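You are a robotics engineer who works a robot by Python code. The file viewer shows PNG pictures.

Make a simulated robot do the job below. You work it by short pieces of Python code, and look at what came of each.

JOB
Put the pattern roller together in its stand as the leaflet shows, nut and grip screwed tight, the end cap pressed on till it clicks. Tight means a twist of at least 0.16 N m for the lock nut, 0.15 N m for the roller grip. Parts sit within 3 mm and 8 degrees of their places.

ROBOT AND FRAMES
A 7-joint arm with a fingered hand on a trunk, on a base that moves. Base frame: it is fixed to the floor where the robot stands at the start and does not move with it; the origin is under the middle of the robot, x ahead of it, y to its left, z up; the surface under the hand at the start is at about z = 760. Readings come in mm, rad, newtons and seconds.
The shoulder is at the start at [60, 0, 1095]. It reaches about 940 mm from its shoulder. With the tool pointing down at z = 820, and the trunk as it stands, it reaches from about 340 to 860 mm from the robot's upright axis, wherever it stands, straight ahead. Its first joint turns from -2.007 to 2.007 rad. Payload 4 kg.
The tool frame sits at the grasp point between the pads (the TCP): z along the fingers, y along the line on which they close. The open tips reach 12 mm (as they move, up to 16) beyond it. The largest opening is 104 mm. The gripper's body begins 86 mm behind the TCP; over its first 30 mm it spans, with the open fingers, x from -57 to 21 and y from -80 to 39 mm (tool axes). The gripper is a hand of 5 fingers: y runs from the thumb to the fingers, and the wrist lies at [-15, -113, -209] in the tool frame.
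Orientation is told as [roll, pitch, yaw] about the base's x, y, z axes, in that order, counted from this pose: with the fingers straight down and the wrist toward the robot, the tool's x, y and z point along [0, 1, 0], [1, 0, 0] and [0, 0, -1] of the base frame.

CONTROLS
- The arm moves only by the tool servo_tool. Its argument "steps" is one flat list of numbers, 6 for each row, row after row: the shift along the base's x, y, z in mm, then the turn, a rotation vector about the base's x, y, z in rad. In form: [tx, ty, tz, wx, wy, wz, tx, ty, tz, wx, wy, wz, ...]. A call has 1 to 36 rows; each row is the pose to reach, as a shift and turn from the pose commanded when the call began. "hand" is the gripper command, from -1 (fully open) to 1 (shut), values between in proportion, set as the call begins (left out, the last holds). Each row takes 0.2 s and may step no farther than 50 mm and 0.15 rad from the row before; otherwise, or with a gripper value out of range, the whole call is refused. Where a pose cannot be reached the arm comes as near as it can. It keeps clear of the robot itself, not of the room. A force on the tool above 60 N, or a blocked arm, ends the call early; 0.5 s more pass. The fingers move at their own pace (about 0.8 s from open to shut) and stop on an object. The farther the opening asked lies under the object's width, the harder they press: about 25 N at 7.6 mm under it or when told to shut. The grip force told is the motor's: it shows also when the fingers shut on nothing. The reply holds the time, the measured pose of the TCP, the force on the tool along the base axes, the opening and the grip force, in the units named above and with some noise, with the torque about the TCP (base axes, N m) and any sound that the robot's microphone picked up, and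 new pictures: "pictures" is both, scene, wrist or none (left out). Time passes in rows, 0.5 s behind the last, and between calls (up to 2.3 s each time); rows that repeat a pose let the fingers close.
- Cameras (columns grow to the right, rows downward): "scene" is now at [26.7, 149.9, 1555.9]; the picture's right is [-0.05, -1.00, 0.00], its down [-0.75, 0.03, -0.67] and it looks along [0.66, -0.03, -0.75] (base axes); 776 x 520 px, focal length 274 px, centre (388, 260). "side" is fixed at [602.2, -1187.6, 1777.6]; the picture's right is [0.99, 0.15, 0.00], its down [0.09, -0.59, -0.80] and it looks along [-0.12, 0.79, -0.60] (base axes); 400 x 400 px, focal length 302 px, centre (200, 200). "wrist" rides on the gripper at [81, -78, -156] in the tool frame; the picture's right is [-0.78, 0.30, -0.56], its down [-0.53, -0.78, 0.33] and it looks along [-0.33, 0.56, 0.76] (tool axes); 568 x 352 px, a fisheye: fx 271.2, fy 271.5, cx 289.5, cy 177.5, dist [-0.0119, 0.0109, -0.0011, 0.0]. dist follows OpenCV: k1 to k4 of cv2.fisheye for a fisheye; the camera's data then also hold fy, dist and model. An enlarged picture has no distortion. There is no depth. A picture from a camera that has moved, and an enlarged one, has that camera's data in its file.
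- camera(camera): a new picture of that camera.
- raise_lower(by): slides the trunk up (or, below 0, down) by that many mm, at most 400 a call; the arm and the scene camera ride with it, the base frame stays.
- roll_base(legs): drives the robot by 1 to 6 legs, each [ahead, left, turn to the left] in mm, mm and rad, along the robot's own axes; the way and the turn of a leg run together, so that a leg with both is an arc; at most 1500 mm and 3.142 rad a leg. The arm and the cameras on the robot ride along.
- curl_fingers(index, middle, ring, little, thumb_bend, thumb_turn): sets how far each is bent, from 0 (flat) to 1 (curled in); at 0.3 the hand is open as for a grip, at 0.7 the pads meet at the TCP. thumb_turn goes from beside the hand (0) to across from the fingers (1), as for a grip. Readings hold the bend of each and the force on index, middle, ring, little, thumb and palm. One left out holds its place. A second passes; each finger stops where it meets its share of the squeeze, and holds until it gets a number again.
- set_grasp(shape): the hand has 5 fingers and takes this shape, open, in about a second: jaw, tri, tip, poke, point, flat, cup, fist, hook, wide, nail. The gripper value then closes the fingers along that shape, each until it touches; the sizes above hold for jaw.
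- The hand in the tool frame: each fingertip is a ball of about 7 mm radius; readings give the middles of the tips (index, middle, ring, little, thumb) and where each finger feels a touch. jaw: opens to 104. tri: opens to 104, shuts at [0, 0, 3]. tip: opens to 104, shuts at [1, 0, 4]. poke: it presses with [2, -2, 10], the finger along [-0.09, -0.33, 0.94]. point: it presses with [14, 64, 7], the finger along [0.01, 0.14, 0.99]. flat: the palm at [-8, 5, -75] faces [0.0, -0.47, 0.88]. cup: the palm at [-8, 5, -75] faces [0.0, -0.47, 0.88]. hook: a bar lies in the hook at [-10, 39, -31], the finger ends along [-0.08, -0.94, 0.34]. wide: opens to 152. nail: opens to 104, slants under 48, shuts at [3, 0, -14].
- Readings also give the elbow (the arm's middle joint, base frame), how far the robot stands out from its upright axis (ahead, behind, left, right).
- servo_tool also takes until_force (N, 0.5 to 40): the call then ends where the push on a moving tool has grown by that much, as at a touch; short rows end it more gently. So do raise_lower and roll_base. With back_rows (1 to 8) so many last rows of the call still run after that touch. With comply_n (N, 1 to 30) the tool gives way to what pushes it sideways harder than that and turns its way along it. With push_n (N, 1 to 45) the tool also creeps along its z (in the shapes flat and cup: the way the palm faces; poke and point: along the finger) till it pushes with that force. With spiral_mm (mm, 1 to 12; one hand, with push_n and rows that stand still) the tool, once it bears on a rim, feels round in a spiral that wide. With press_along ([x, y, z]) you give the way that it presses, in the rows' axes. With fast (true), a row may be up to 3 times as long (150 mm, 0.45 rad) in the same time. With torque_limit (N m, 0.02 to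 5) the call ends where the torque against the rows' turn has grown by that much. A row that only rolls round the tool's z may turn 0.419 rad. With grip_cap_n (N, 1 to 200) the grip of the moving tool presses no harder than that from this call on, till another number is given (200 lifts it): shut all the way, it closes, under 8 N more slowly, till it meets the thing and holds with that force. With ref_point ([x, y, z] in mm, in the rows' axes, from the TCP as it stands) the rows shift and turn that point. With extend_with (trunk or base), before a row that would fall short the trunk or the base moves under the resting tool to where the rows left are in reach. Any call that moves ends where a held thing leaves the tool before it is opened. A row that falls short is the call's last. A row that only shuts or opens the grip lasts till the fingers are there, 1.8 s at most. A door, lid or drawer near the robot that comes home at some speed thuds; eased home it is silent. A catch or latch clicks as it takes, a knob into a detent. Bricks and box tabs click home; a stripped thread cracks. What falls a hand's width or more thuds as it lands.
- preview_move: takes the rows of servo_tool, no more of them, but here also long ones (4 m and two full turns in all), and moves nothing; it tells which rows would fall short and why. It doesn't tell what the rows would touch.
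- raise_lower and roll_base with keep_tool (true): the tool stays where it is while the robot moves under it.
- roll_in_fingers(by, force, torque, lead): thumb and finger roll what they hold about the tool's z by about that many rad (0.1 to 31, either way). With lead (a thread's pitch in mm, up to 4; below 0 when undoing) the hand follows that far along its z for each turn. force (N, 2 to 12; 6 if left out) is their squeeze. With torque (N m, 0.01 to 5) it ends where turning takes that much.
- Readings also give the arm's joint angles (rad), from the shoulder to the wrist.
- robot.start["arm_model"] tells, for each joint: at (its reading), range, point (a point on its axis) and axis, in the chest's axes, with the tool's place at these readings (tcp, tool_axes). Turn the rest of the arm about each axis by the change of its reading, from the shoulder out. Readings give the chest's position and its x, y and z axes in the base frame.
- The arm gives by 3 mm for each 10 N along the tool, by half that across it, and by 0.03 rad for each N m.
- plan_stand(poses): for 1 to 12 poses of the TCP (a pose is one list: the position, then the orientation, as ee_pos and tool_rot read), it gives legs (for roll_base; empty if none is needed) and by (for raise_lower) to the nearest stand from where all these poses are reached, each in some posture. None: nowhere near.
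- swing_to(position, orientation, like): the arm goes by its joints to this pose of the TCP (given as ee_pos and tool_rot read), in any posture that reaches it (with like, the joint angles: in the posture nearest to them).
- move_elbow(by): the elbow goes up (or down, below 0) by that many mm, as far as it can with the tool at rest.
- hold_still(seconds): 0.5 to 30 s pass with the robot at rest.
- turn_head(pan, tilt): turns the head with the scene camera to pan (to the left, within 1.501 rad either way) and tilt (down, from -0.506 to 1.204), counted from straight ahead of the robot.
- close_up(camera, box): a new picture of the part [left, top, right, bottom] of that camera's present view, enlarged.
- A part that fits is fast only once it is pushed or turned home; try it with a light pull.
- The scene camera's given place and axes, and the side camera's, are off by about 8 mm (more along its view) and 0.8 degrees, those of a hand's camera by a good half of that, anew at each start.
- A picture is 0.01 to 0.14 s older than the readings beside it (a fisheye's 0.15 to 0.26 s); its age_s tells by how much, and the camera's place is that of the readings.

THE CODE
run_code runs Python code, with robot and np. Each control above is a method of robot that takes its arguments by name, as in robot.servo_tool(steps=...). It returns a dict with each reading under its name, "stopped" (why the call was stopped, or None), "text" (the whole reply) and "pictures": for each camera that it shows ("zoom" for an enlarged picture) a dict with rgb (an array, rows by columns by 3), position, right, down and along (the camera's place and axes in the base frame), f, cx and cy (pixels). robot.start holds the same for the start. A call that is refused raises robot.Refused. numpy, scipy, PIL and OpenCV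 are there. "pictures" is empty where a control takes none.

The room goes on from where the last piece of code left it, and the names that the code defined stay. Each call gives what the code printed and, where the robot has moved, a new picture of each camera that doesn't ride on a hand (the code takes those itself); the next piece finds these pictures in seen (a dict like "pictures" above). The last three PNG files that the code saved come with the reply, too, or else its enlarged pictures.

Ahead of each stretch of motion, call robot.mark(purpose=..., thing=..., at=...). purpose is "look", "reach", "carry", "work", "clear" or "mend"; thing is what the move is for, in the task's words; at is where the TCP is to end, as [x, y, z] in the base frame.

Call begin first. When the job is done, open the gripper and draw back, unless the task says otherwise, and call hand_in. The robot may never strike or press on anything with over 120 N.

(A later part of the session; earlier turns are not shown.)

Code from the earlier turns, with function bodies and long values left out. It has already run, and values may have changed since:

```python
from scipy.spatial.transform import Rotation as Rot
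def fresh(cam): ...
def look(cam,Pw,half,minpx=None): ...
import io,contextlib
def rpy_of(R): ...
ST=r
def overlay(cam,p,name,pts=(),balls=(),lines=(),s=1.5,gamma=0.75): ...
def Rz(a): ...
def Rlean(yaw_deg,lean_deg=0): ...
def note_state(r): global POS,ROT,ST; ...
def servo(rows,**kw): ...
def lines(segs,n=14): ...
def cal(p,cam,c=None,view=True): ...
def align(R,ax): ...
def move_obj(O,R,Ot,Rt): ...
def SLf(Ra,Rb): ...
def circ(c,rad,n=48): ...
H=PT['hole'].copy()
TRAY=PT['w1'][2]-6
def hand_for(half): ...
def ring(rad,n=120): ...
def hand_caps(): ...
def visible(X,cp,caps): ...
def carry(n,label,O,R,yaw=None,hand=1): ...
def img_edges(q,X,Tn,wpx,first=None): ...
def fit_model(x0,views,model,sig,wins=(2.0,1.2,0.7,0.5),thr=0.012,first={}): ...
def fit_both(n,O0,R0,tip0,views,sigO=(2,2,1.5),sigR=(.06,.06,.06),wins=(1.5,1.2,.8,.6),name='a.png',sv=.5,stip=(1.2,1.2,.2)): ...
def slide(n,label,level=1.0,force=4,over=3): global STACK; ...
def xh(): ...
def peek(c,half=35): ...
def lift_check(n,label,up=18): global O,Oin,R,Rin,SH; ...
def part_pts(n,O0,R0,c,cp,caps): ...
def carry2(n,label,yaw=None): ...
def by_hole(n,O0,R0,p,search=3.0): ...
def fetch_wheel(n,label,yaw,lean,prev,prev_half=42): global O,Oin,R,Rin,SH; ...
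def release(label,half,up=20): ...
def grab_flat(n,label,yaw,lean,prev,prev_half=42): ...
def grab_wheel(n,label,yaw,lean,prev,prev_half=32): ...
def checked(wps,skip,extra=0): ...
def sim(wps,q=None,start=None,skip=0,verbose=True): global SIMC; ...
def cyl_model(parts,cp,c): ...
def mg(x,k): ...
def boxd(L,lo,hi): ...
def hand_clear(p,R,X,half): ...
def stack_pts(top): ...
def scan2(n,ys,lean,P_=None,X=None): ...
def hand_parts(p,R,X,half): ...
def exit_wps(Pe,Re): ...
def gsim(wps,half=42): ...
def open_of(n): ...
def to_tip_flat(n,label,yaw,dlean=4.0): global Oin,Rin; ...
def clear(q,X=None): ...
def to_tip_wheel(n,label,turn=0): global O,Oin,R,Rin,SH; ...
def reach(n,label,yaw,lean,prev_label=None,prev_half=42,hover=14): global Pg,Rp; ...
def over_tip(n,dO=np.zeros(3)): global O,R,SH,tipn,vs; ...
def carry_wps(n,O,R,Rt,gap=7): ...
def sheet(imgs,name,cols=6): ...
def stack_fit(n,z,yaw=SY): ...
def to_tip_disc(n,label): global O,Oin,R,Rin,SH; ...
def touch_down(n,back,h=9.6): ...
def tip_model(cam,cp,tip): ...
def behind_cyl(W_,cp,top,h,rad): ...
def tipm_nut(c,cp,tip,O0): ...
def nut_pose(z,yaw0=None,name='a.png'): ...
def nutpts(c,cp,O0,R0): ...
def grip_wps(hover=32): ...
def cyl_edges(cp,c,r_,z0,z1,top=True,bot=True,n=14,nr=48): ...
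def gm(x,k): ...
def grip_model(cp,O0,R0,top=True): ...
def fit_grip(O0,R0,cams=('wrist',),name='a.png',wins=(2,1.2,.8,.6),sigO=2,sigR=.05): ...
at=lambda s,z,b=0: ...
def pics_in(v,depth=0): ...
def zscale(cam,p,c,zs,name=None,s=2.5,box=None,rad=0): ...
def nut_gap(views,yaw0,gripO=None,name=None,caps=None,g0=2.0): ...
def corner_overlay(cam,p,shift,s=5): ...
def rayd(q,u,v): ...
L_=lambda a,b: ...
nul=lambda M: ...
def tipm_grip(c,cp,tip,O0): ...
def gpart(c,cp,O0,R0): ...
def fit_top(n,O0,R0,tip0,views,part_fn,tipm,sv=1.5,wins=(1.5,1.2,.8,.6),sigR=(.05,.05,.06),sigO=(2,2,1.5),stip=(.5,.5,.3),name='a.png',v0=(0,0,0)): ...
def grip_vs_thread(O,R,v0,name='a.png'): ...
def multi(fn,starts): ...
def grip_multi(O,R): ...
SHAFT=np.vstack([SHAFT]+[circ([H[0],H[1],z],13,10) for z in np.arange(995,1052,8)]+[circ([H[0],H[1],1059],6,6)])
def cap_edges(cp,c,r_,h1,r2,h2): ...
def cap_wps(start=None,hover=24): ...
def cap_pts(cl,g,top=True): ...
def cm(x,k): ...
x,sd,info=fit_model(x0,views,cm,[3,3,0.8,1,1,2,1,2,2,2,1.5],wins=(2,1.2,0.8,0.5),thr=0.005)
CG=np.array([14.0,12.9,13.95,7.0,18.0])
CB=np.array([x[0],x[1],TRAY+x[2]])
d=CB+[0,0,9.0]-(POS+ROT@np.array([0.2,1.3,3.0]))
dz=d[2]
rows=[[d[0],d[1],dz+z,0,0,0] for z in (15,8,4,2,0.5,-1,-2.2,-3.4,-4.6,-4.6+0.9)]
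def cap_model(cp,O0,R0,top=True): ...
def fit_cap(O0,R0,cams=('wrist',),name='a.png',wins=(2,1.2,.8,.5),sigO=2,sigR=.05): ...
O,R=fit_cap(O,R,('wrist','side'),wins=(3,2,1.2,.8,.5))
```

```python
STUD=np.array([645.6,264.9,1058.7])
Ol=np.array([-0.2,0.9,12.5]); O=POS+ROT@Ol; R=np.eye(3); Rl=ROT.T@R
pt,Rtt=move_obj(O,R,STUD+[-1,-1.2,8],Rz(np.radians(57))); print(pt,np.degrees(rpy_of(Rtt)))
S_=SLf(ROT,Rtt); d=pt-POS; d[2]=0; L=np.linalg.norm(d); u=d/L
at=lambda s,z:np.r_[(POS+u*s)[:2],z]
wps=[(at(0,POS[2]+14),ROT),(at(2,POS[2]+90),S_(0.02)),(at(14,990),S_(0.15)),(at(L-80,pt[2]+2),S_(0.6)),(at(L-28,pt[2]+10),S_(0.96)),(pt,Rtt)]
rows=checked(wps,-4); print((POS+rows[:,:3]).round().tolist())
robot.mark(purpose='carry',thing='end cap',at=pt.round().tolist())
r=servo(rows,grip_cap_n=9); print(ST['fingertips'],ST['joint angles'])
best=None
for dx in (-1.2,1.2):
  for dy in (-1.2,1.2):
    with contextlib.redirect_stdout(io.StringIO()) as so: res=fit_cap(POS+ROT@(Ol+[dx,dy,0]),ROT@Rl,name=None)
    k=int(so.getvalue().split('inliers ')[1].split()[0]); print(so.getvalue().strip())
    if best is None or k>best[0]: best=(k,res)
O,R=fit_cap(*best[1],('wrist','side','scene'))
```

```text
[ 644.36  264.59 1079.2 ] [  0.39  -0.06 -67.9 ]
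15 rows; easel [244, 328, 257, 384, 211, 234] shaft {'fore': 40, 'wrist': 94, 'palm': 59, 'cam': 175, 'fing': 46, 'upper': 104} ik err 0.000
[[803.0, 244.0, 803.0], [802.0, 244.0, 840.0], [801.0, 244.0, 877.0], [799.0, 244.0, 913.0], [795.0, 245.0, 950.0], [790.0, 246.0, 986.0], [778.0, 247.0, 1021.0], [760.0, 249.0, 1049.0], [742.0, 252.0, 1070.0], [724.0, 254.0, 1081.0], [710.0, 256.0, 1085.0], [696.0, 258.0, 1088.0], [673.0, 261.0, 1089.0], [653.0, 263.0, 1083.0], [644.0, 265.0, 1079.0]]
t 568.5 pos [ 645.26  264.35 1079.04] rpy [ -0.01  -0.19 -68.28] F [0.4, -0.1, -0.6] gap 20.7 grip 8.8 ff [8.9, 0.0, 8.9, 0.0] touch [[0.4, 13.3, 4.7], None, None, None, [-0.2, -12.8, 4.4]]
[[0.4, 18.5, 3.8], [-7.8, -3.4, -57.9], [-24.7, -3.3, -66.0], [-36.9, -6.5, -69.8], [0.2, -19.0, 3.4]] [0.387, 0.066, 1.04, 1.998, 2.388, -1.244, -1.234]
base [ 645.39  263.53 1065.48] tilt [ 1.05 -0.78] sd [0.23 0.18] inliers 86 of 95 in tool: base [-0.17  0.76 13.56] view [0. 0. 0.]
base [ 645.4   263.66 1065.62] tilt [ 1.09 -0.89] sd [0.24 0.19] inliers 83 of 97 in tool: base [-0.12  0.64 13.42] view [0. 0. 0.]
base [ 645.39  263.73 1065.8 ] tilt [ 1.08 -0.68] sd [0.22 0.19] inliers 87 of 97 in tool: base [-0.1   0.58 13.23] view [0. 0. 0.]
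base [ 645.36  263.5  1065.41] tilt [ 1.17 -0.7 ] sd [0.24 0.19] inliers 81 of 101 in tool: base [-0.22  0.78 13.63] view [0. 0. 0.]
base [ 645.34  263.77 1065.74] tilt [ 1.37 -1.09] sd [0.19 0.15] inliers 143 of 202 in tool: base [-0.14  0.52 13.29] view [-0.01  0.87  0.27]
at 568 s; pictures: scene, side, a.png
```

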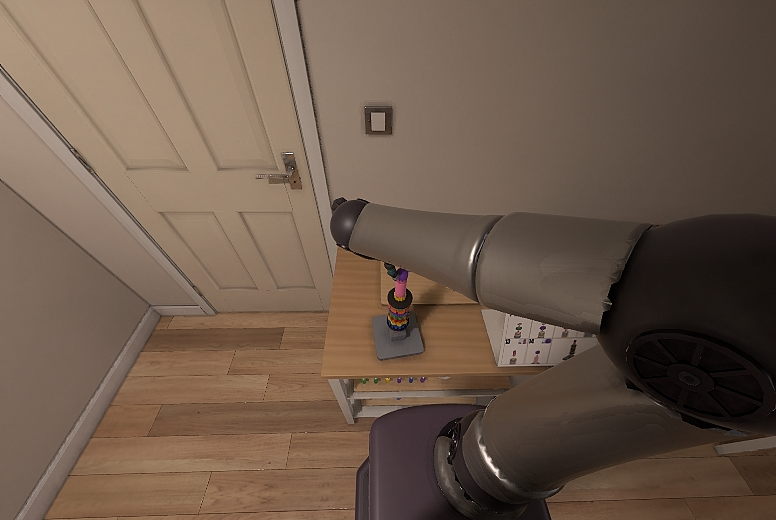

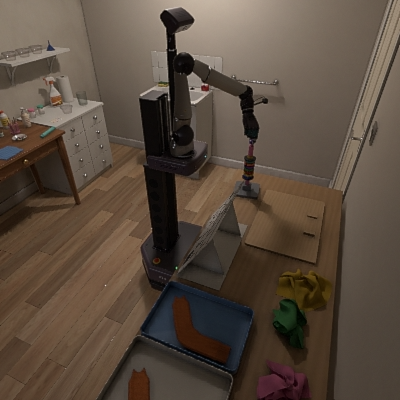

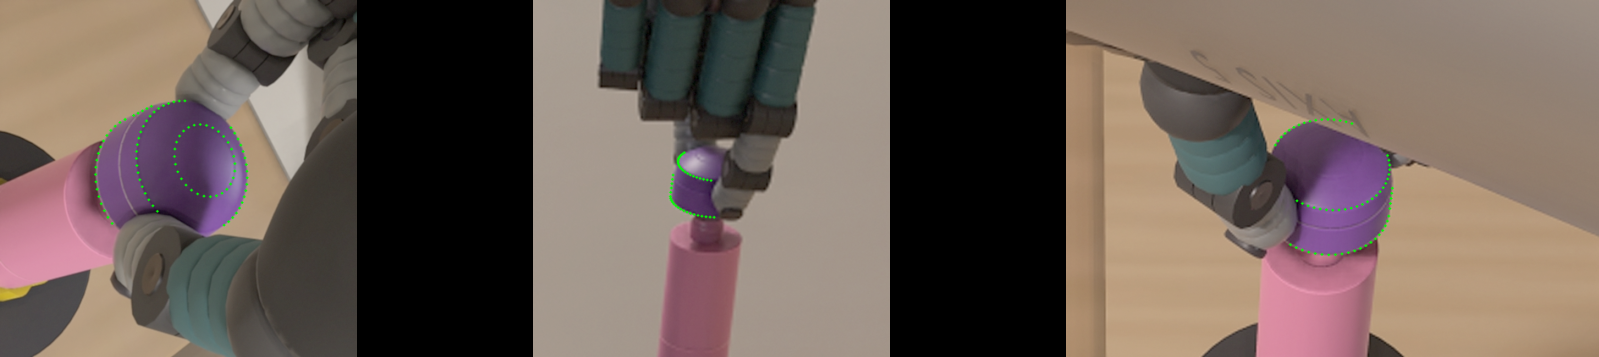

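```python
def cpart(c,cp,O0,R0):
    X,Tn=cap_model(cp,O0,R0,c=='wrist'); return X,Tn,np.zeros(len(X),bool)
def tipm_cap(c,cp,tip,O0):
    d=cp-tip; s=np.array([-d[1],d[0],0]); s/=np.linalg.norm(s)
    X,Tn=lines([(k*13.03*s+[0,0,-9.5],k*13.03*s+[0,0,-45]) for k in (1,-1)],20)
    A,B=ring(13.03,60); A[:,2]=-8
    ok=~behind_cyl(A+tip,cp,tip,8,6.6); X=np.r_[X,A[ok]];Tn=np.r_[Tn,B[ok]]
    ok=~behind_cyl(X+tip,cp,O0+[0,0,15],15,14.7)&visible(X+tip,cp,hand_caps())
    return X[ok],Tn[ok]
def cap_multi(O,R):
    for c in ('side','scene'): fresh(c)
    c0=STUD+[0,0,-6]
    V=[('wrist',look('wrist',c0,44),'w'),('side',look('side',c0,44),'d'),('scene',look('scene',c0,36),'s')]
    return multi(lambda v0,name:fit_top('cap',O,R,STUD.copy(),V,cpart,tipm_cap,wins=(1.5,1.2,.8,.6),sigR=(.03,.03,.001),stip=(.8,.8,.4),name=name,v0=np.array(v0,float)),[(a,b,c) for a in (-.5,1.2) for b in (-.5,1,2.6) for c in (-.8,.8)])
Ot,Rg,tip_,vsh=cap_multi(O,R)
```

```text
cap part-tip [ 0.66 -0.73  6.37] tilt deg [ 1.34 -1.21] sd [0.21 0.17] inliers 284 of 412 tip [ 645.49  265.07 1058.57] view [ 0.81  0.61 -0.64] [55, 90, 64]
at 568 s; pictures: a.png
```

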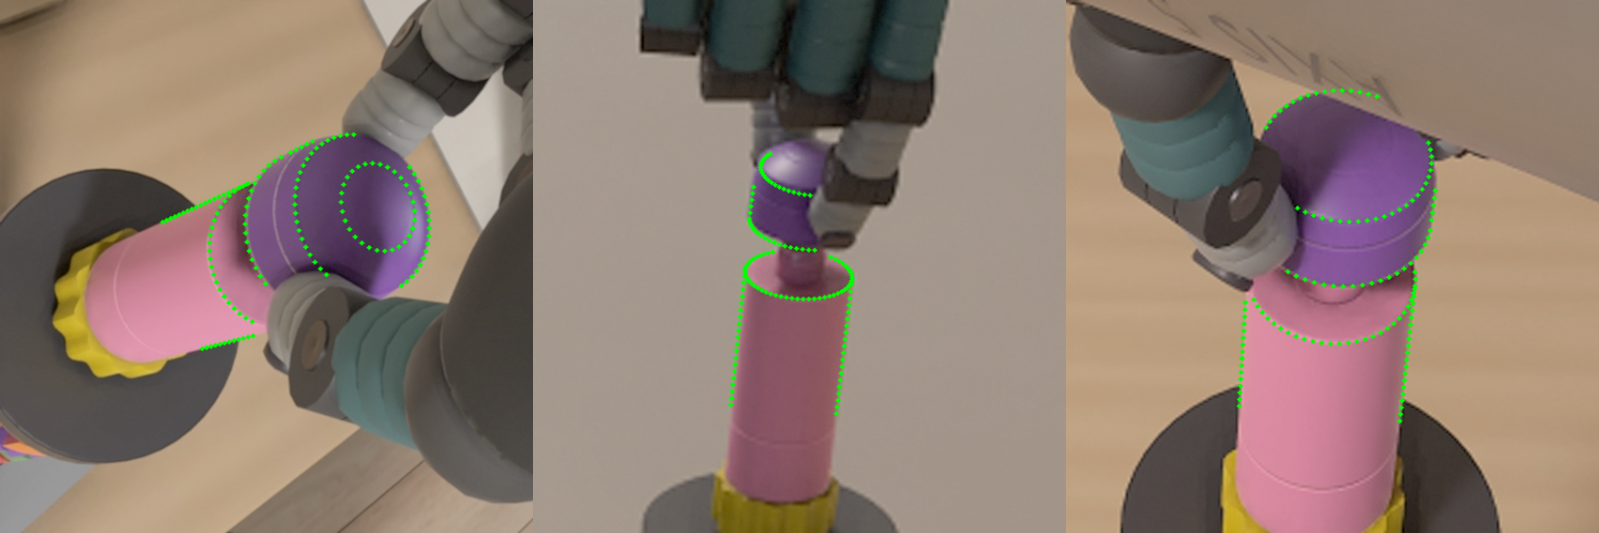

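```python
Ol=(O-POS)@ROT; Rl=ROT.T@R
pt,Rtt=move_obj(O,Rg,O+[-0.66,0.73,0],align(Rg,[0,0,1.]))
dv=np.r_[pt-POS,Rot.from_matrix(Rtt@ROT.T).as_rotvec()]
rows=[dv+[0,0,-z,0,0,0] for z in (2.5,4.5,5.5,6.7,8,9.3,10.6,11.9,13.2,14.4)]
robot.mark(purpose='carry',thing='end cap',at=(pt-[0,0,12]).round().tolist())
z0=POS[2]; r=servo(rows,until_force=3); print('sank',z0-POS[2],ST['fingertips'])
O,R=fit_cap(POS+ROT@Ol,ROT@Rl,name=None)
Ot,Rg,tip_,vsh=cap_multi(O,R)
```

```text
t 570.8 pos [ 643.46  265.99 1070.37] rpy [  0.77  -1.62 -67.83] F [-0.3, -0.8, 0.4] gap 21.7 grip 9.4 ff [8.6, 0.0, 8.9, 0.0] touch [[-0.3, 14.4, 2.5], None, None, None, [-1.5, -13.6, 4.0]]
    stopped in row 9: the force on the tool changed by as much as was asked; the commanded pose now lies on the row's line, as far along as the tool got
sank 8.665671592507806 [[0.4, 18.5, 3.8], [-7.8, -3.4, -57.9], [-24.7, -3.3, -66.0], [-36.9, -6.5, -69.8], [-0.1, -19.0, 2.9]]
base [ 643.83  264.73 1058.3 ] tilt [-1.78  1.83] sd [0.24 0.26] inliers 69 of 95 in tool: base [-0.3   0.96 12.1 ] view [0. 0. 0.]
cap part-tip [-2.21  0.94 -0.59] tilt deg [-4.6   2.77] sd [0.21 0.19] inliers 247 of 364 tip [ 645.91  265.11 1058.92] view [-0.36  1.51  0.17] [52, 77, 46]
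at 571 s; pictures: scene, side, a.png
```

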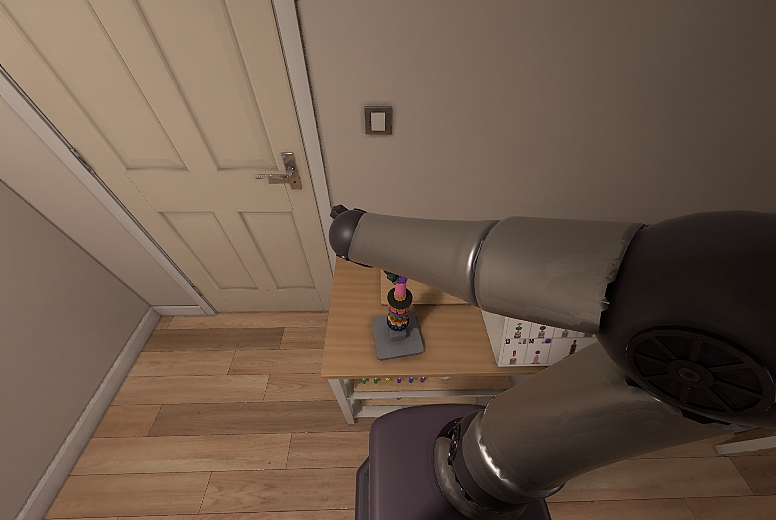

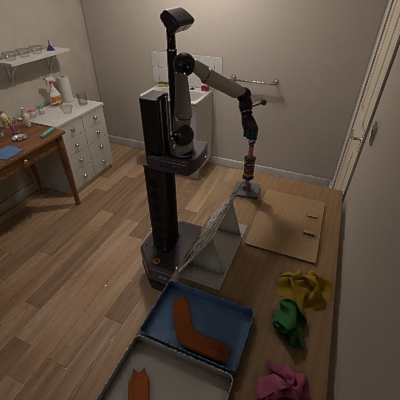

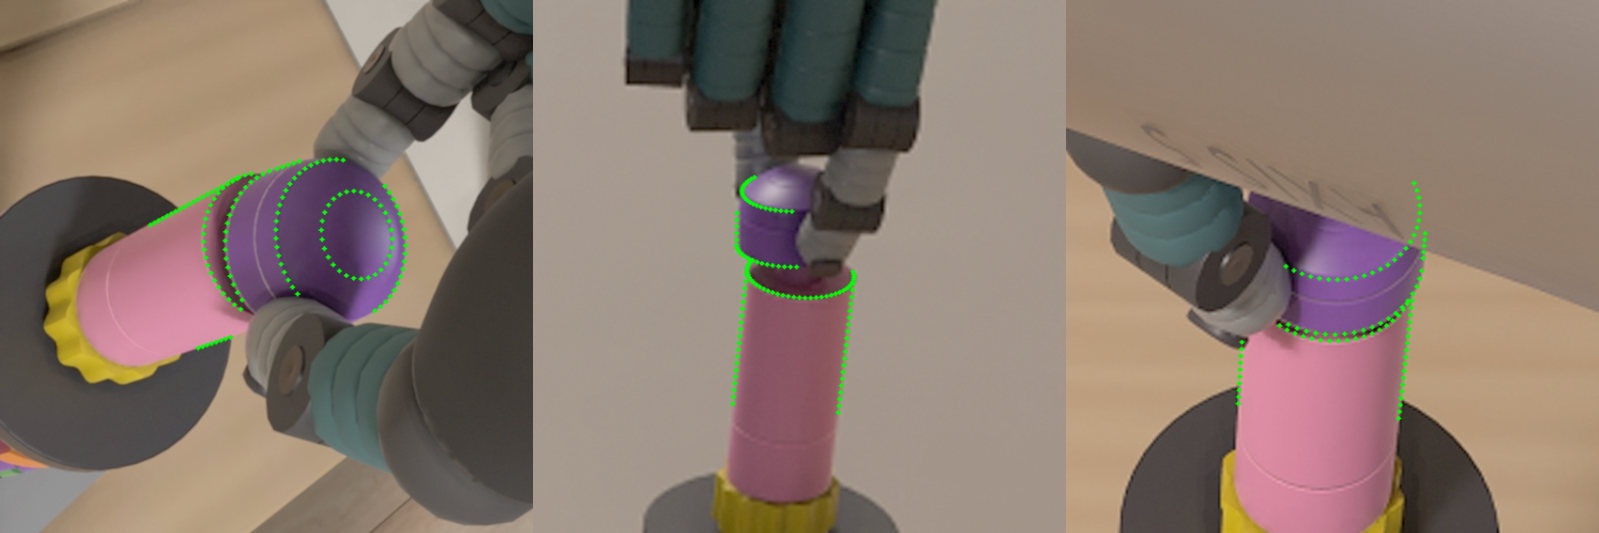

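```python
O,R=fit_cap(Ot-vsh,Rg,name=None,sigR=0.08)
Ot,Rg,tip_,vsh=cap_multi(O,R)
O,R=Ot-vsh,Rg
Ot,Rg,tip_,vsh=cap_multi(O,R)
```

```text
base [ 644.13  264.66 1058.3 ] tilt [-4.78  2.67] sd [0.21 0.18] inliers 91 of 97 in tool: base [-0.04  1.14 12.11] view [0. 0. 0.]
cap part-tip [-2.19  0.92 -0.65] tilt deg [-4.81  3.01] sd [0.22 0.2 ] inliers 245 of 364 tip [ 645.89  265.12 1058.92] view [-0.42  1.49  0.05] [52, 77, 46]
cap part-tip [-2.19  0.92 -0.66] tilt deg [-4.88  2.89] sd [0.2  0.19] inliers 256 of 366 tip [ 645.86  265.13 1058.94] view [-0.45  1.47  0.05] [52, 77, 46]
at 571 s; pictures: a.png
```

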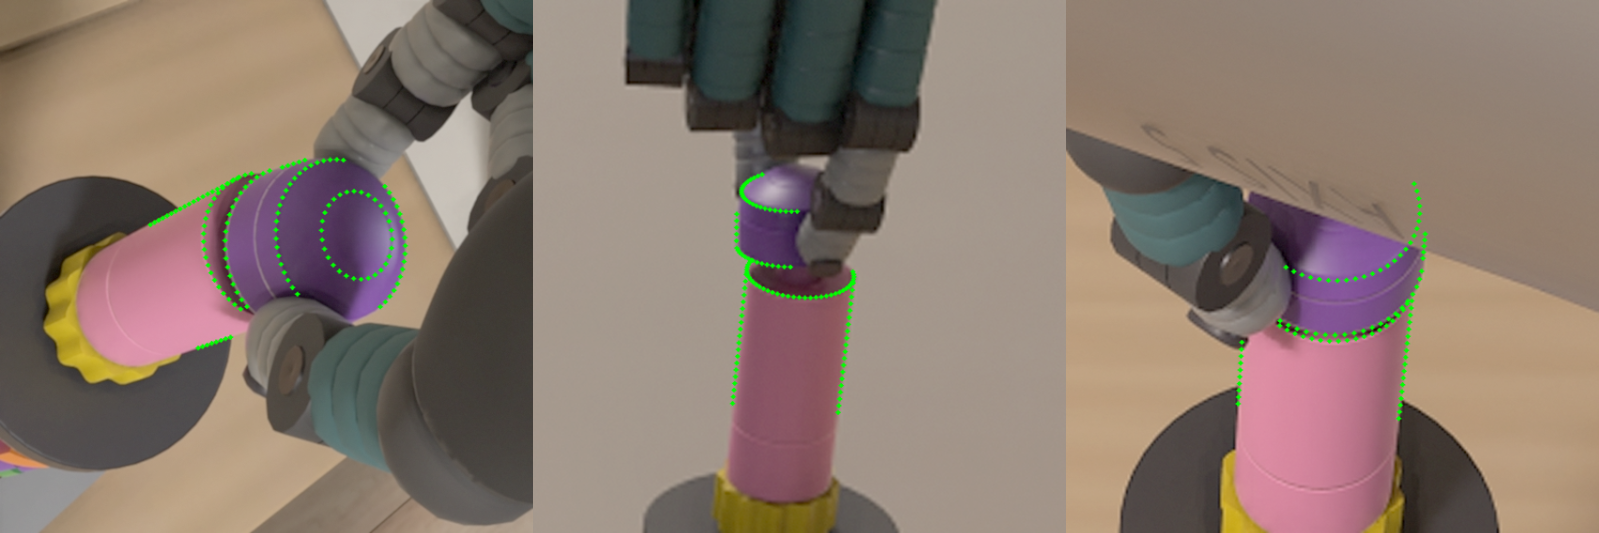

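```python
O,R=Ot-vsh,Rg; Ol=(O-POS)@ROT; Rl=ROT.T@R
pt,Rtt=move_obj(O,R,O+[2.19,-0.92,1.5],align(R,[0,0,1.]))
dv=np.r_[pt-POS,Rot.from_matrix(Rtt@ROT.T).as_rotvec()]; print(dv)
robot.mark(purpose='mend',thing='end cap',at=pt.round().tolist())
r=servo([dv*0.5+[0,0,0.6,0,0,0],dv,dv])
O,R=fit_cap(POS+ROT@Ol,ROT@Rl,name=None,sigR=0.08); O,R=fit_cap(O,R,name=None,sigR=0.08)
Ot,Rg,tip_,vsh=cap_multi(O,R)
```

```text
[ 3.23 -1.54  1.57  0.05  0.09 -0.  ]
t 571.7 pos [ 646.07  263.61 1072.18] rpy [ -2.38   2.84 -67.91] F [-0.3, 0.2, -0.5] gap 21.7 grip 9.3 ff [9.1, 0.0, 8.9, 0.0] touch [[0.1, 14.3, 2.7], None, None, None, [-0.9, -12.3, 4.4]]
base [ 645.73  262.74 1060.07] tilt [1.82 0.84] sd [0.22 0.2 ] inliers 86 of 97 in tool: base [-0.14  1.28 12.08] view [0. 0. 0.]
base [ 645.7   262.81 1060.16] tilt [1.97 0.66] sd [0.22 0.18] inliers 89 of 98 in tool: base [-0.15  1.19 11.99] view [0. 0. 0.]
cap part-tip [ 0.35 -0.64  0.65] tilt deg [2.51 0.22] sd [0.2  0.17] inliers 261 of 383 tip [ 645.66  265.04 1058.81] view [ 0.41  1.54 -0.68] [50, 75, 57]
at 572 s; pictures: scene, side, a.png
```

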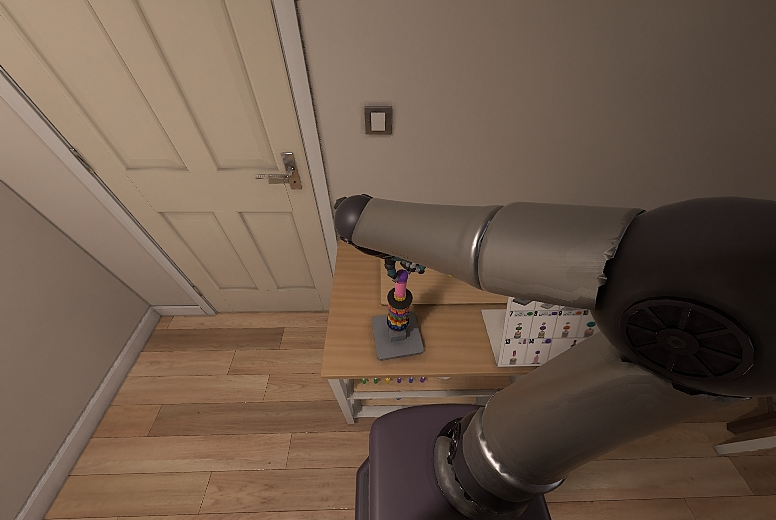

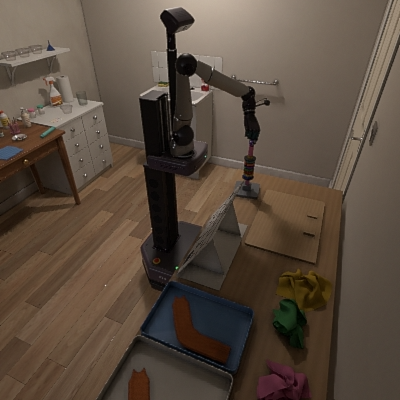

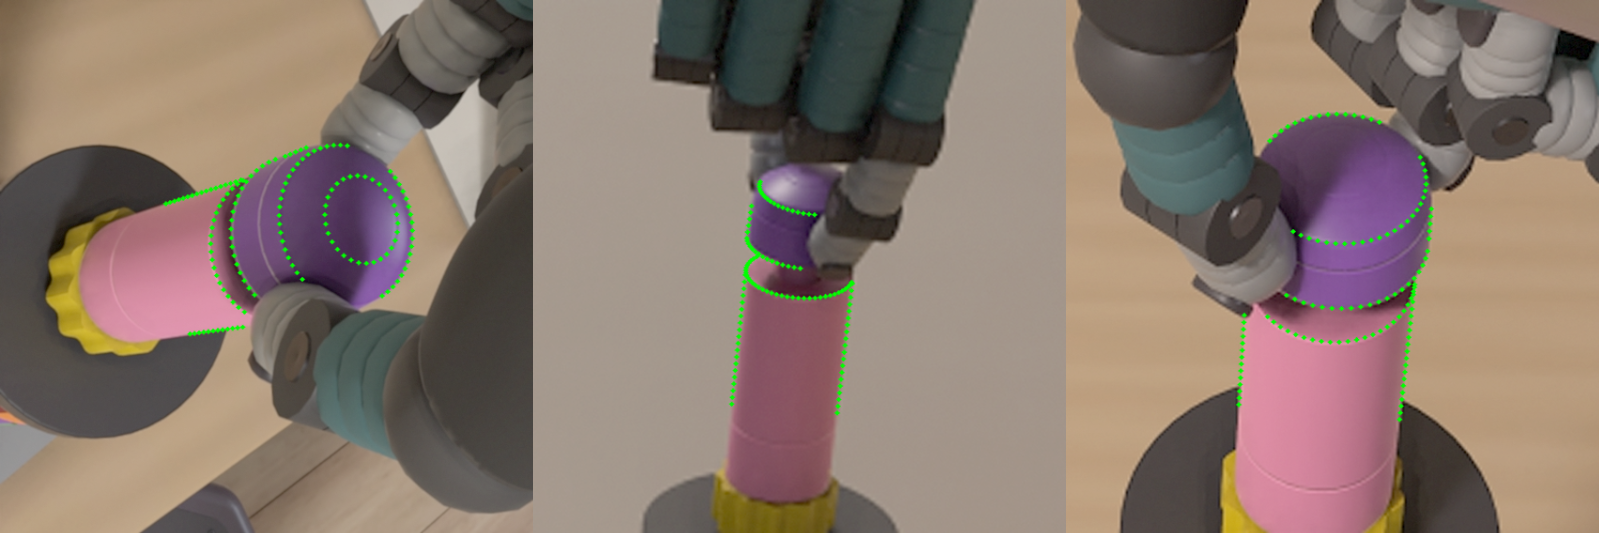

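```python
O,R=Ot-vsh,Rg; Ol=(O-POS)@ROT; Rl=ROT.T@R
rows=[]
for z,k in ((0.3,0),(1.0,0),(2.0,0),(3.0,0.2),(4.0,0.5),(5.0,0.8),(6.0,0.8),(7.0,0.8),(8.0,0.8),(9.0,0.8)):
    Rk=Rot.from_rotvec(k*Rot.from_matrix(align(R,[0,0,1.])@R.T).as_rotvec()).as_matrix()@R
    pt,Rtt=move_obj(O,R,O+[-0.35,0.5,-z],Rk); rows.append(np.r_[pt-POS,Rot.from_matrix(Rtt@ROT.T).as_rotvec()])
robot.mark(purpose='carry',thing='end cap',at=pt.round().tolist())
z0=POS[2]; r=servo(rows,until_force=3); print('sank',z0-POS[2],ST['fingertips'])
O,R=fit_cap(POS+ROT@Ol,ROT@Rl,name=None,sigR=0.08); O,R=fit_cap(O,R,name=None,sigR=0.08)
Ot,Rg,tip_,vsh=cap_multi(O,R)
```

```text
t 574.1 pos [ 645.58  264.54 1064.49] rpy [ -0.9    2.2  -67.78] F [-0.5, 0.3, 1.0] gap 21.7 grip 9.2 ff [9.3, 0.1, 9.5, 0.1] touch [[0.3, 13.8, 3.2], None, None, None, [-0.6, -13.0, 4.2]]
sank 7.694641938587893 [[0.4, 18.5, 3.8], [-7.8, -3.4, -57.9], [-24.7, -3.3, -66.0], [-36.9, -6.5, -69.8], [-0.1, -19.0, 2.9]]
base [ 645.08  262.54 1051.16] tilt [0.56 1.09] sd [0.24 0.19] inliers 85 of 98 in tool: base [-1.    2.17 13.28] view [0. 0. 0.]
base [ 645.1   262.54 1051.13] tilt [0.52 0.94] sd [0.23 0.19] inliers 89 of 97 in tool: base [-0.99  2.18 13.3 ] view [0. 0. 0.]
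cap part-tip [ 0.02 -0.38 -7.29] tilt deg [0.59 0.71] sd [0.24 0.19] inliers 181 of 280 tip [ 646.14  264.86 1058.7 ] view [ 0.99  1.49 -0.32] [19, 35, 24]
at 574 s; pictures: scene, side, a.png
```

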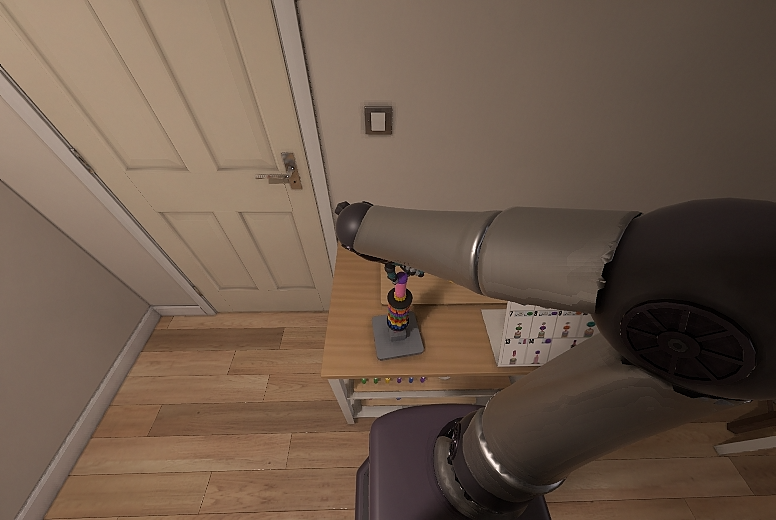

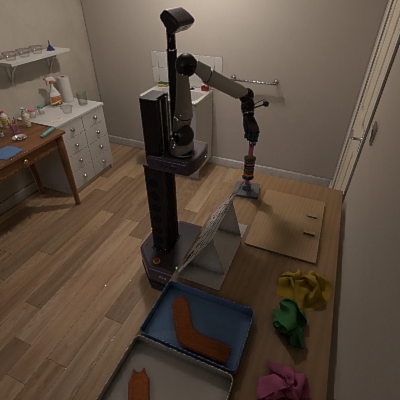

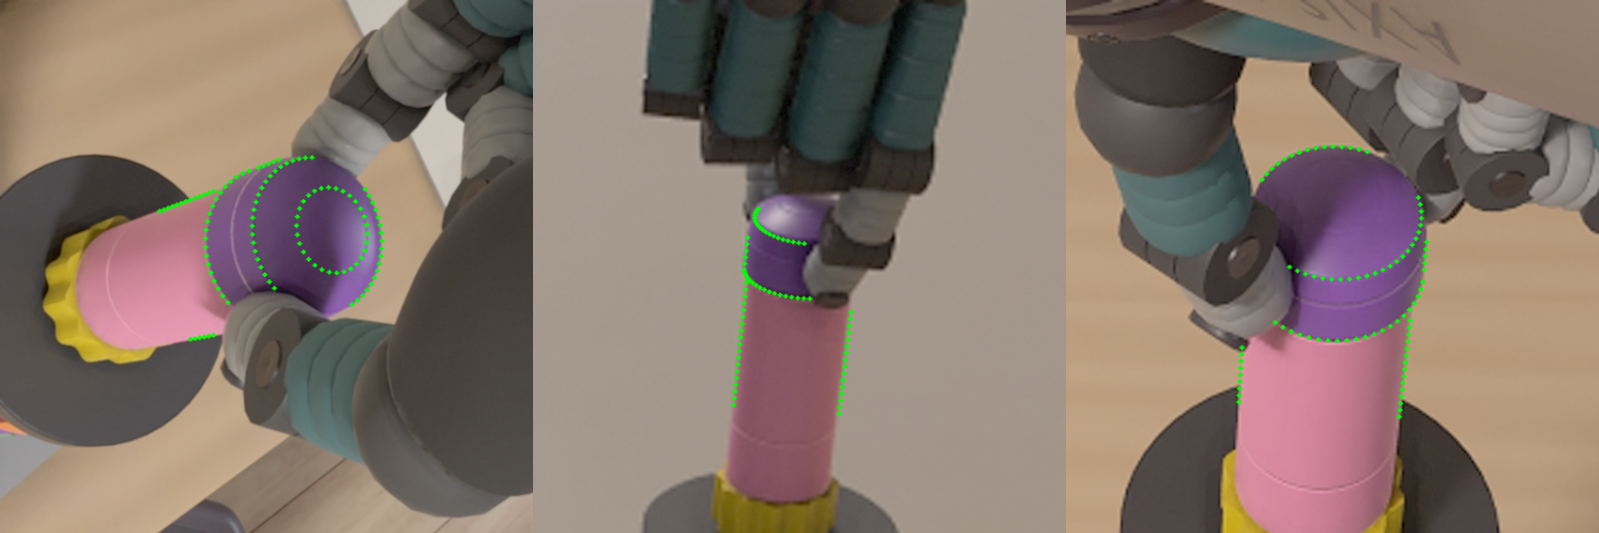

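```python
O,R=Ot-vsh,Rg; Ol=(O-POS)@ROT; Rl=ROT.T@R
robot.mark(purpose='work',thing='end cap',at=(POS-[0,0,2]).round().tolist())
z0=POS[2]; r=servo([[0]*6]*9,hand=1,grip_cap_n=24,push_n=15,press_along=[0,0,-1]); print('sank',z0-POS[2]); print(r['text'])
O,R=fit_cap(O,R,name=None,sigR=0.08); O,R=fit_cap(O,R,name=None,sigR=0.08)
Ot,Rg,tip_,vsh=cap_multi(O,R)
```

```text
t 576.3 pos [ 645.86  264.92 1059.61] rpy [ -0.64   2.05 -67.66] F [-0.5, 0.0, 13.8] gap 21.0 grip 23.2 ff [24.6, 0.0, 24.0, 0.1] touch [[0.9, 13.9, 2.9], None, None, None, [-0.3, -12.1, 1.1]]
    heard: snap
sank 4.881546012313493
time: 576.3
ee_pos: [645.0, 265.3, 1059.5]
tool_rot: [-0.013, 0.036, -1.182]
force: [-0.5, 0.0, 13.8]
mean force: [-0.16, 0.03, 10.54]
moment: [-0.06, -0.03, 0.05]
finger_gap: 21.0
grip_force: 23.2
shape: tip
bend: [0.62, 1.0, 1.0, 1.0, 0.62, 1.0]
finger forces: [24.6, 0.0, 0.0, 0.0, 24.0, 0.1]
fingertips: [[0.7, 17.4, 3.6], [-8.4, -3.1, -58.8], [-25.0, -4.4, -65.3], [-36.9, -6.5, -69.8], [-1.1, -17.9, 2.6]]
touch: [[0.9, 13.9, 2.9], -, -, -, [-0.3, -12.1, 1.1]]
joint angles: [0.375, 0.126, 1.03, 2.016, 2.363, -1.215, -1.21]
elbow: [321.4, 219.9, 1444.0]
joints allow a turn about the tool's z of: [4.712, -0.873]
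trunk travel left (down, up): [-675.0, 315.0]
robot x, y, heading: [229.6, 257.4, -0.239]
stands out: [449.0, 276.0, 276.0, 276.0]
chest position: [226.7, 260.4, 1096.1]
chest axes: [[0.9715, -0.237, 0.0], [0.237, 0.9715, -0.0008], [0.0002, 0.0007, 1.0]]
head pan, tilt: [-0.047, 0.841]
heard: snap
base [ 645.09  262.37 1049.89] tilt [0.82 0.42] sd [0.23 0.18] inliers 90 of 102 in tool: base [-1.58  2.41  9.66] view [0. 0. 0.]
base [ 645.06  262.43 1049.95] tilt [0.8  0.48] sd [0.23 0.19] inliers 80 of 94 in tool: base [-1.58  2.35  9.59] view [0. 0. 0.]
cap part-tip [-0.13 -0.07 -7.04] tilt deg [ 0.97 -0.4 ] sd [0.21 0.17] inliers 211 of 286 tip [ 645.83  264.95 1058.25] view [0.46 1.74 0.54] [27, 41, 23]
at 576 s; pictures: scene, side, a.png
```

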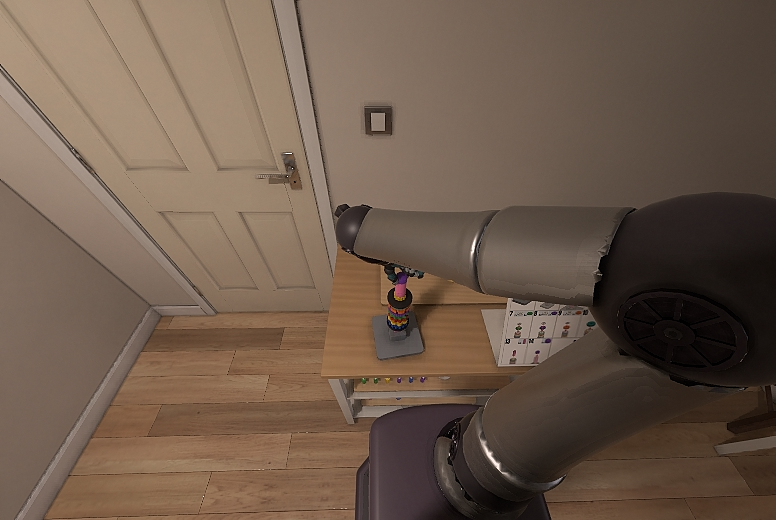

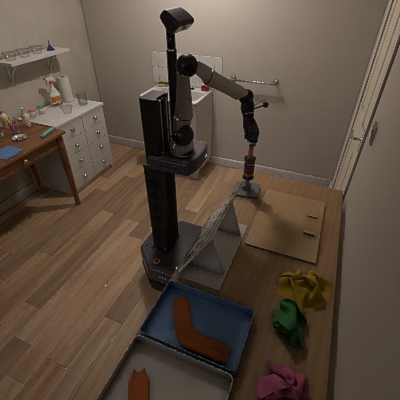

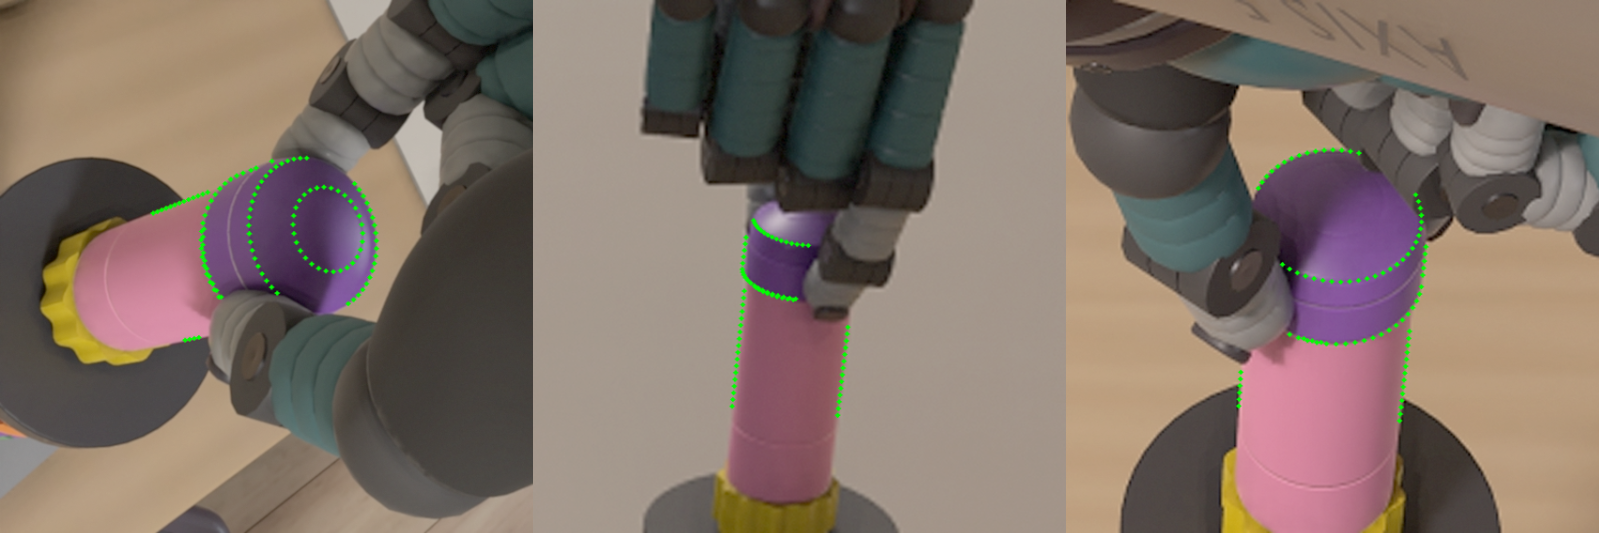

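```python
robot.mark(purpose='work',thing='end cap',at=(POS+[0,0,4]).round().tolist())
z0=POS[2]
r=servo([[0,0,z,0,0,0] for z in (2,4,5.5,6,6,6)]); print(POS[2]-z0,r.get('mean force'))
O,R=fit_cap(O,R,name=None,sigR=0.08)
Ot,Rg,tip_,vsh=cap_multi(O,R)
```

```text
t 577.6 pos [ 645.27  264.89 1060.52] rpy [ -0.88   2.16 -67.72] F [-0.7, -0.5, -0.1] gap 20.3 grip 24.3 ff [24.0, 0.0, 23.3, 0.1] touch [[0.1, 14.0, 2.6], None, None, None, [-0.1, -13.1, 2.2]]
0.9166108588713087 [0.63, 0.22, 0.95]
base [ 644.46  262.36 1049.73] tilt [0.9  0.59] sd [0.23 0.19] inliers 88 of 100 in tool: base [-1.54  2.43 10.73] view [0. 0. 0.]
cap part-tip [-0.17 -0.02 -7.14] tilt deg [ 0.94 -0.57] sd [0.21 0.17] inliers 216 of 295 tip [ 645.47  265.09 1058.3 ] view [0.56 1.62 0.22] [29, 44, 20]
at 578 s; pictures: scene, side, a.png
```

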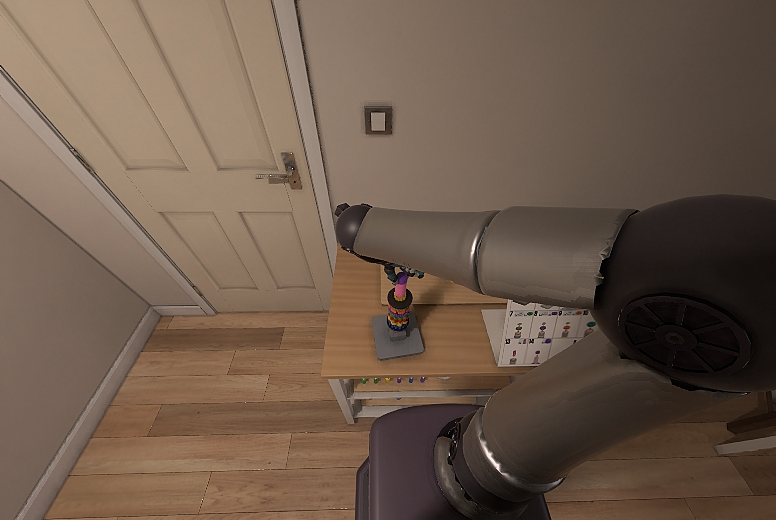

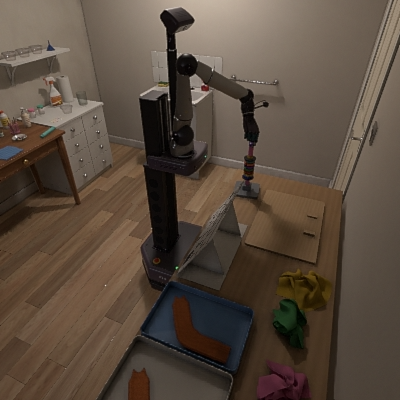

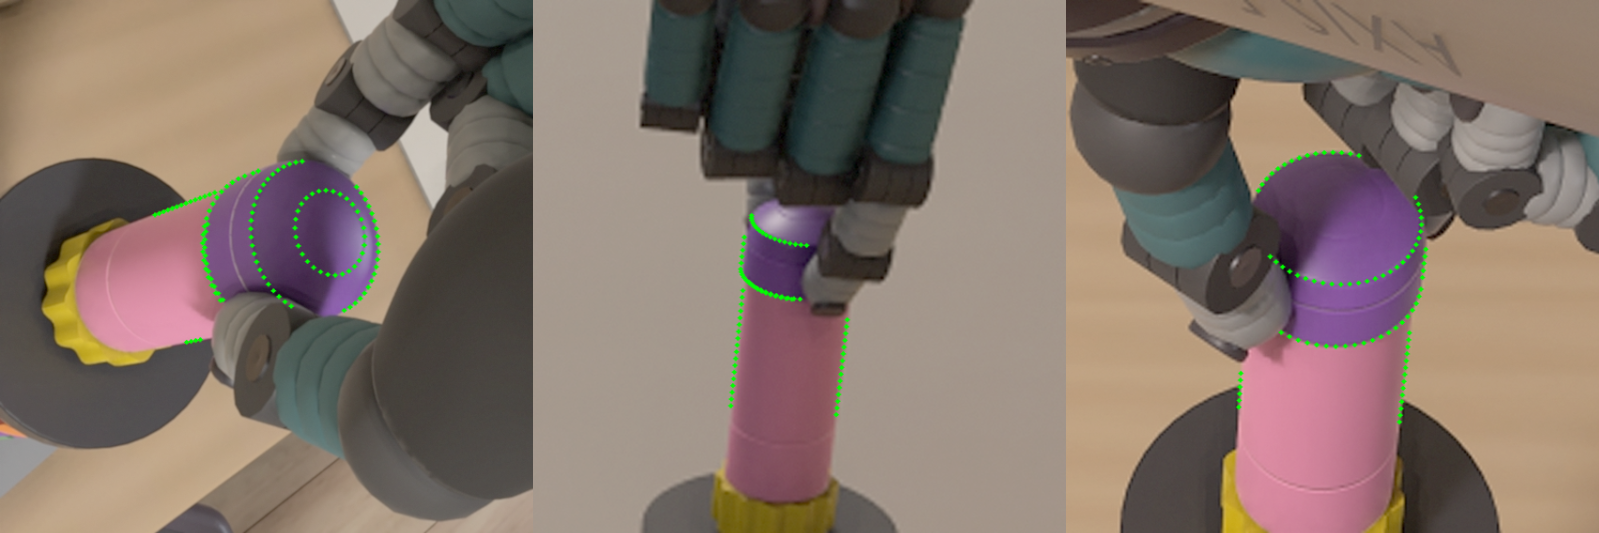

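```python
r=servo([[0,0,z,0,0,0] for z in (0.7,1.2,1.2,1.2,1.2)]); print(POS[2]-z0,r.get('mean force'))
O,R=fit_cap(O,R,name=None,sigR=0.08)
Ot,Rg,tip_,vsh=cap_multi(O,R)
```

```text
t 578.7 pos [ 644.87  264.37 1060.64] rpy [ -0.9    2.16 -67.69] F [-0.9, -0.3, -2.2] gap 20.2 grip 24.3 ff [23.7, 0.0, 23.1, 0.0] touch [[0.3, 13.2, 3.0], None, None, None, [0.2, -13.2, 1.9]]
1.0329561542566807 [0.73, -0.2, -1.53]
base [ 644.14  262.01 1049.72] tilt [0.69 0.24] sd [0.23 0.19] inliers 85 of 97 in tool: base [-1.4   2.32 10.86] view [0. 0. 0.]
cap part-tip [-0.29 -0.05 -7.23] tilt deg [ 0.92 -0.63] sd [0.21 0.16] inliers 212 of 294 tip [ 645.17  264.59 1058.34] view [0.49 1.55 0.34] [35, 40, 19]
at 579 s; pictures: scene, side, a.png
```

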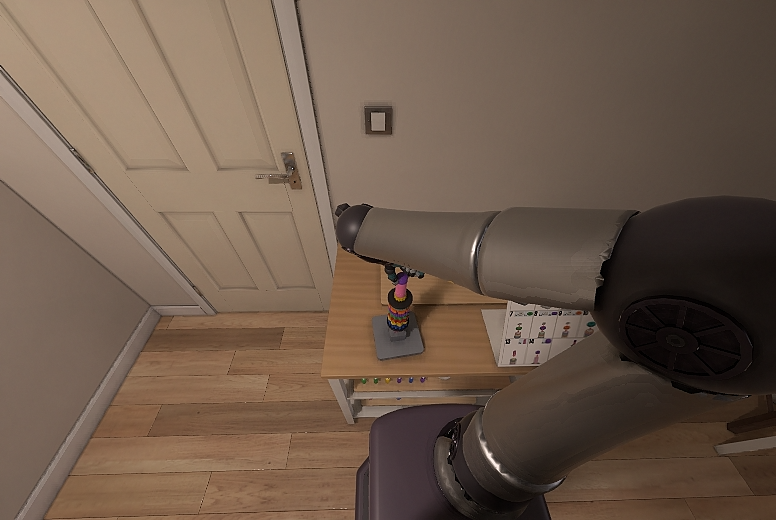

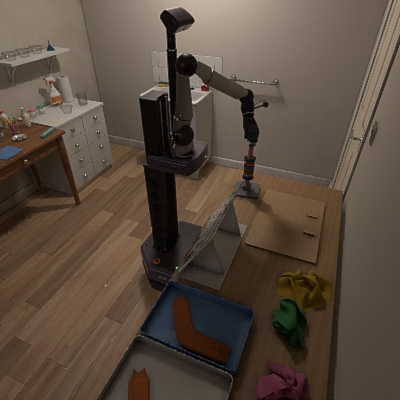

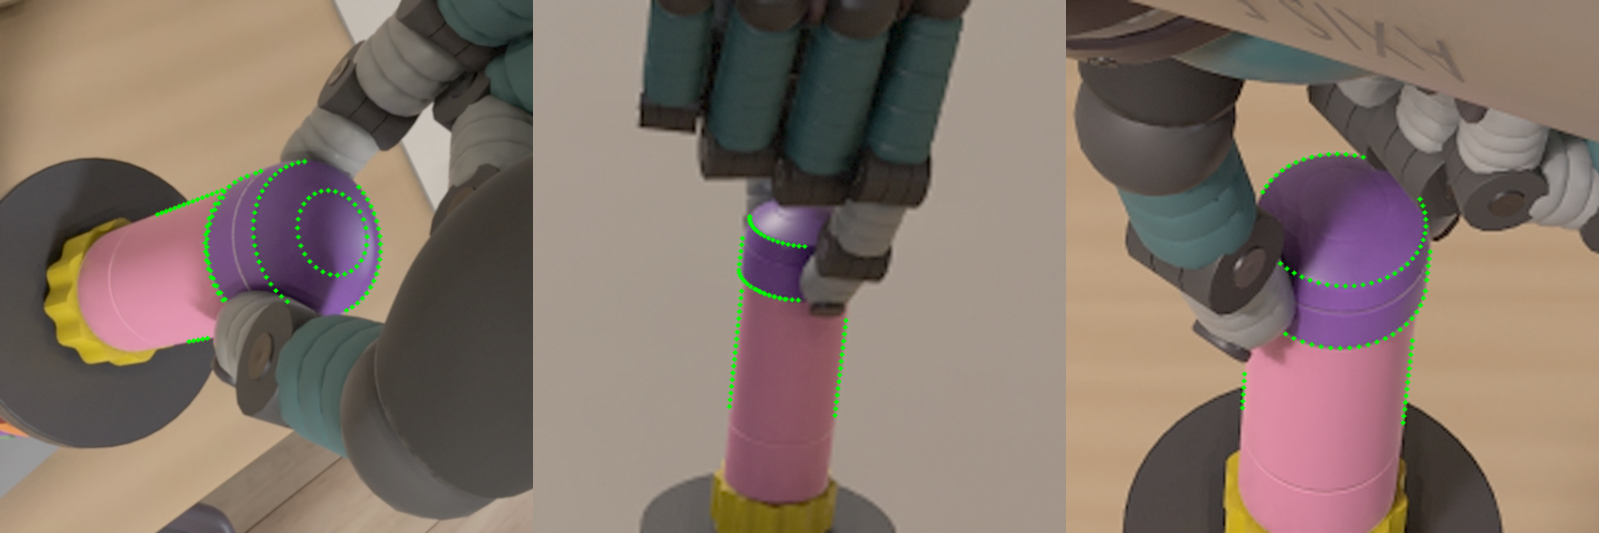

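```python
SHAFT=np.vstack([SHAFT]+[circ([H[0],H[1],z],14,10) for z in (1052,1060,1066)])
Pe=np.array([750,190,1150.]); Re=Rlean(-68,0)
wps=[(POS+[0,0,35],ROT),(POS+[35,-22,72],SLf(ROT,Re)(0.5)),(Pe,Re)]
rows=checked(wps,4); print((POS+rows[:,:3]).round().tolist())
robot.mark(purpose='clear',thing='end cap',at=Pe.tolist())
r=servo(np.vstack([[[0]*6]*2,rows]),hand=-1)
print({k:round(float(v)) for k,v in clear(r['joint angles'],SHAFT).items()})
for c in ('side','scene'): fresh(c)
def avg(cam,P_,h,n=5):
    b=[look(cam,P_,h) for i in range(n)]; p_=dict(b[0]); p_['rgb']=np.mean([a['rgb'].astype(float) for a in b],0); return p_
ims=[]
for c,P_,h,s in (('side',[645.7,265,920],150,2.4),('scene',[645.7,265,900],130,1.85),('wrist',[645.7,265,980],130,1.7)):
    im=overlay(c,avg(c,P_,h),None,s=s,gamma=0.6); ims.append(im[:960,(im.shape[1]-520)//2:(im.shape[1]+520)//2])
sheet(ims,'a.png',3)
```

```text
7 rows; easel [401, 323, 254, 421, 209, 355] shaft {'fore': 188, 'wrist': 93, 'cam': 164, 'upper': 280, 'palm': 142, 'fing': 80} ik err 0.000
[[645.0, 264.0, 1078.0], [651.0, 261.0, 1110.0], [674.0, 246.0, 1130.0], [701.0, 228.0, 1141.0], [727.0, 208.0, 1148.0], [743.0, 195.0, 1150.0], [750.0, 190.0, 1150.0]]
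t 585.9 pos [ 751.66  190.53 1150.4 ] rpy [  0.08   0.2  -68.18] F [0.5, -0.3, -0.6] gap 90.2 grip 0.0 ff [0.0, 0.1, 0.1, 0.0] touch None
{'fore': 242, 'wrist': 170, 'palm': 160, 'cam': 248, 'fing': 97, 'upper': 280}
at 592 s; pictures: scene, side, a.png
```

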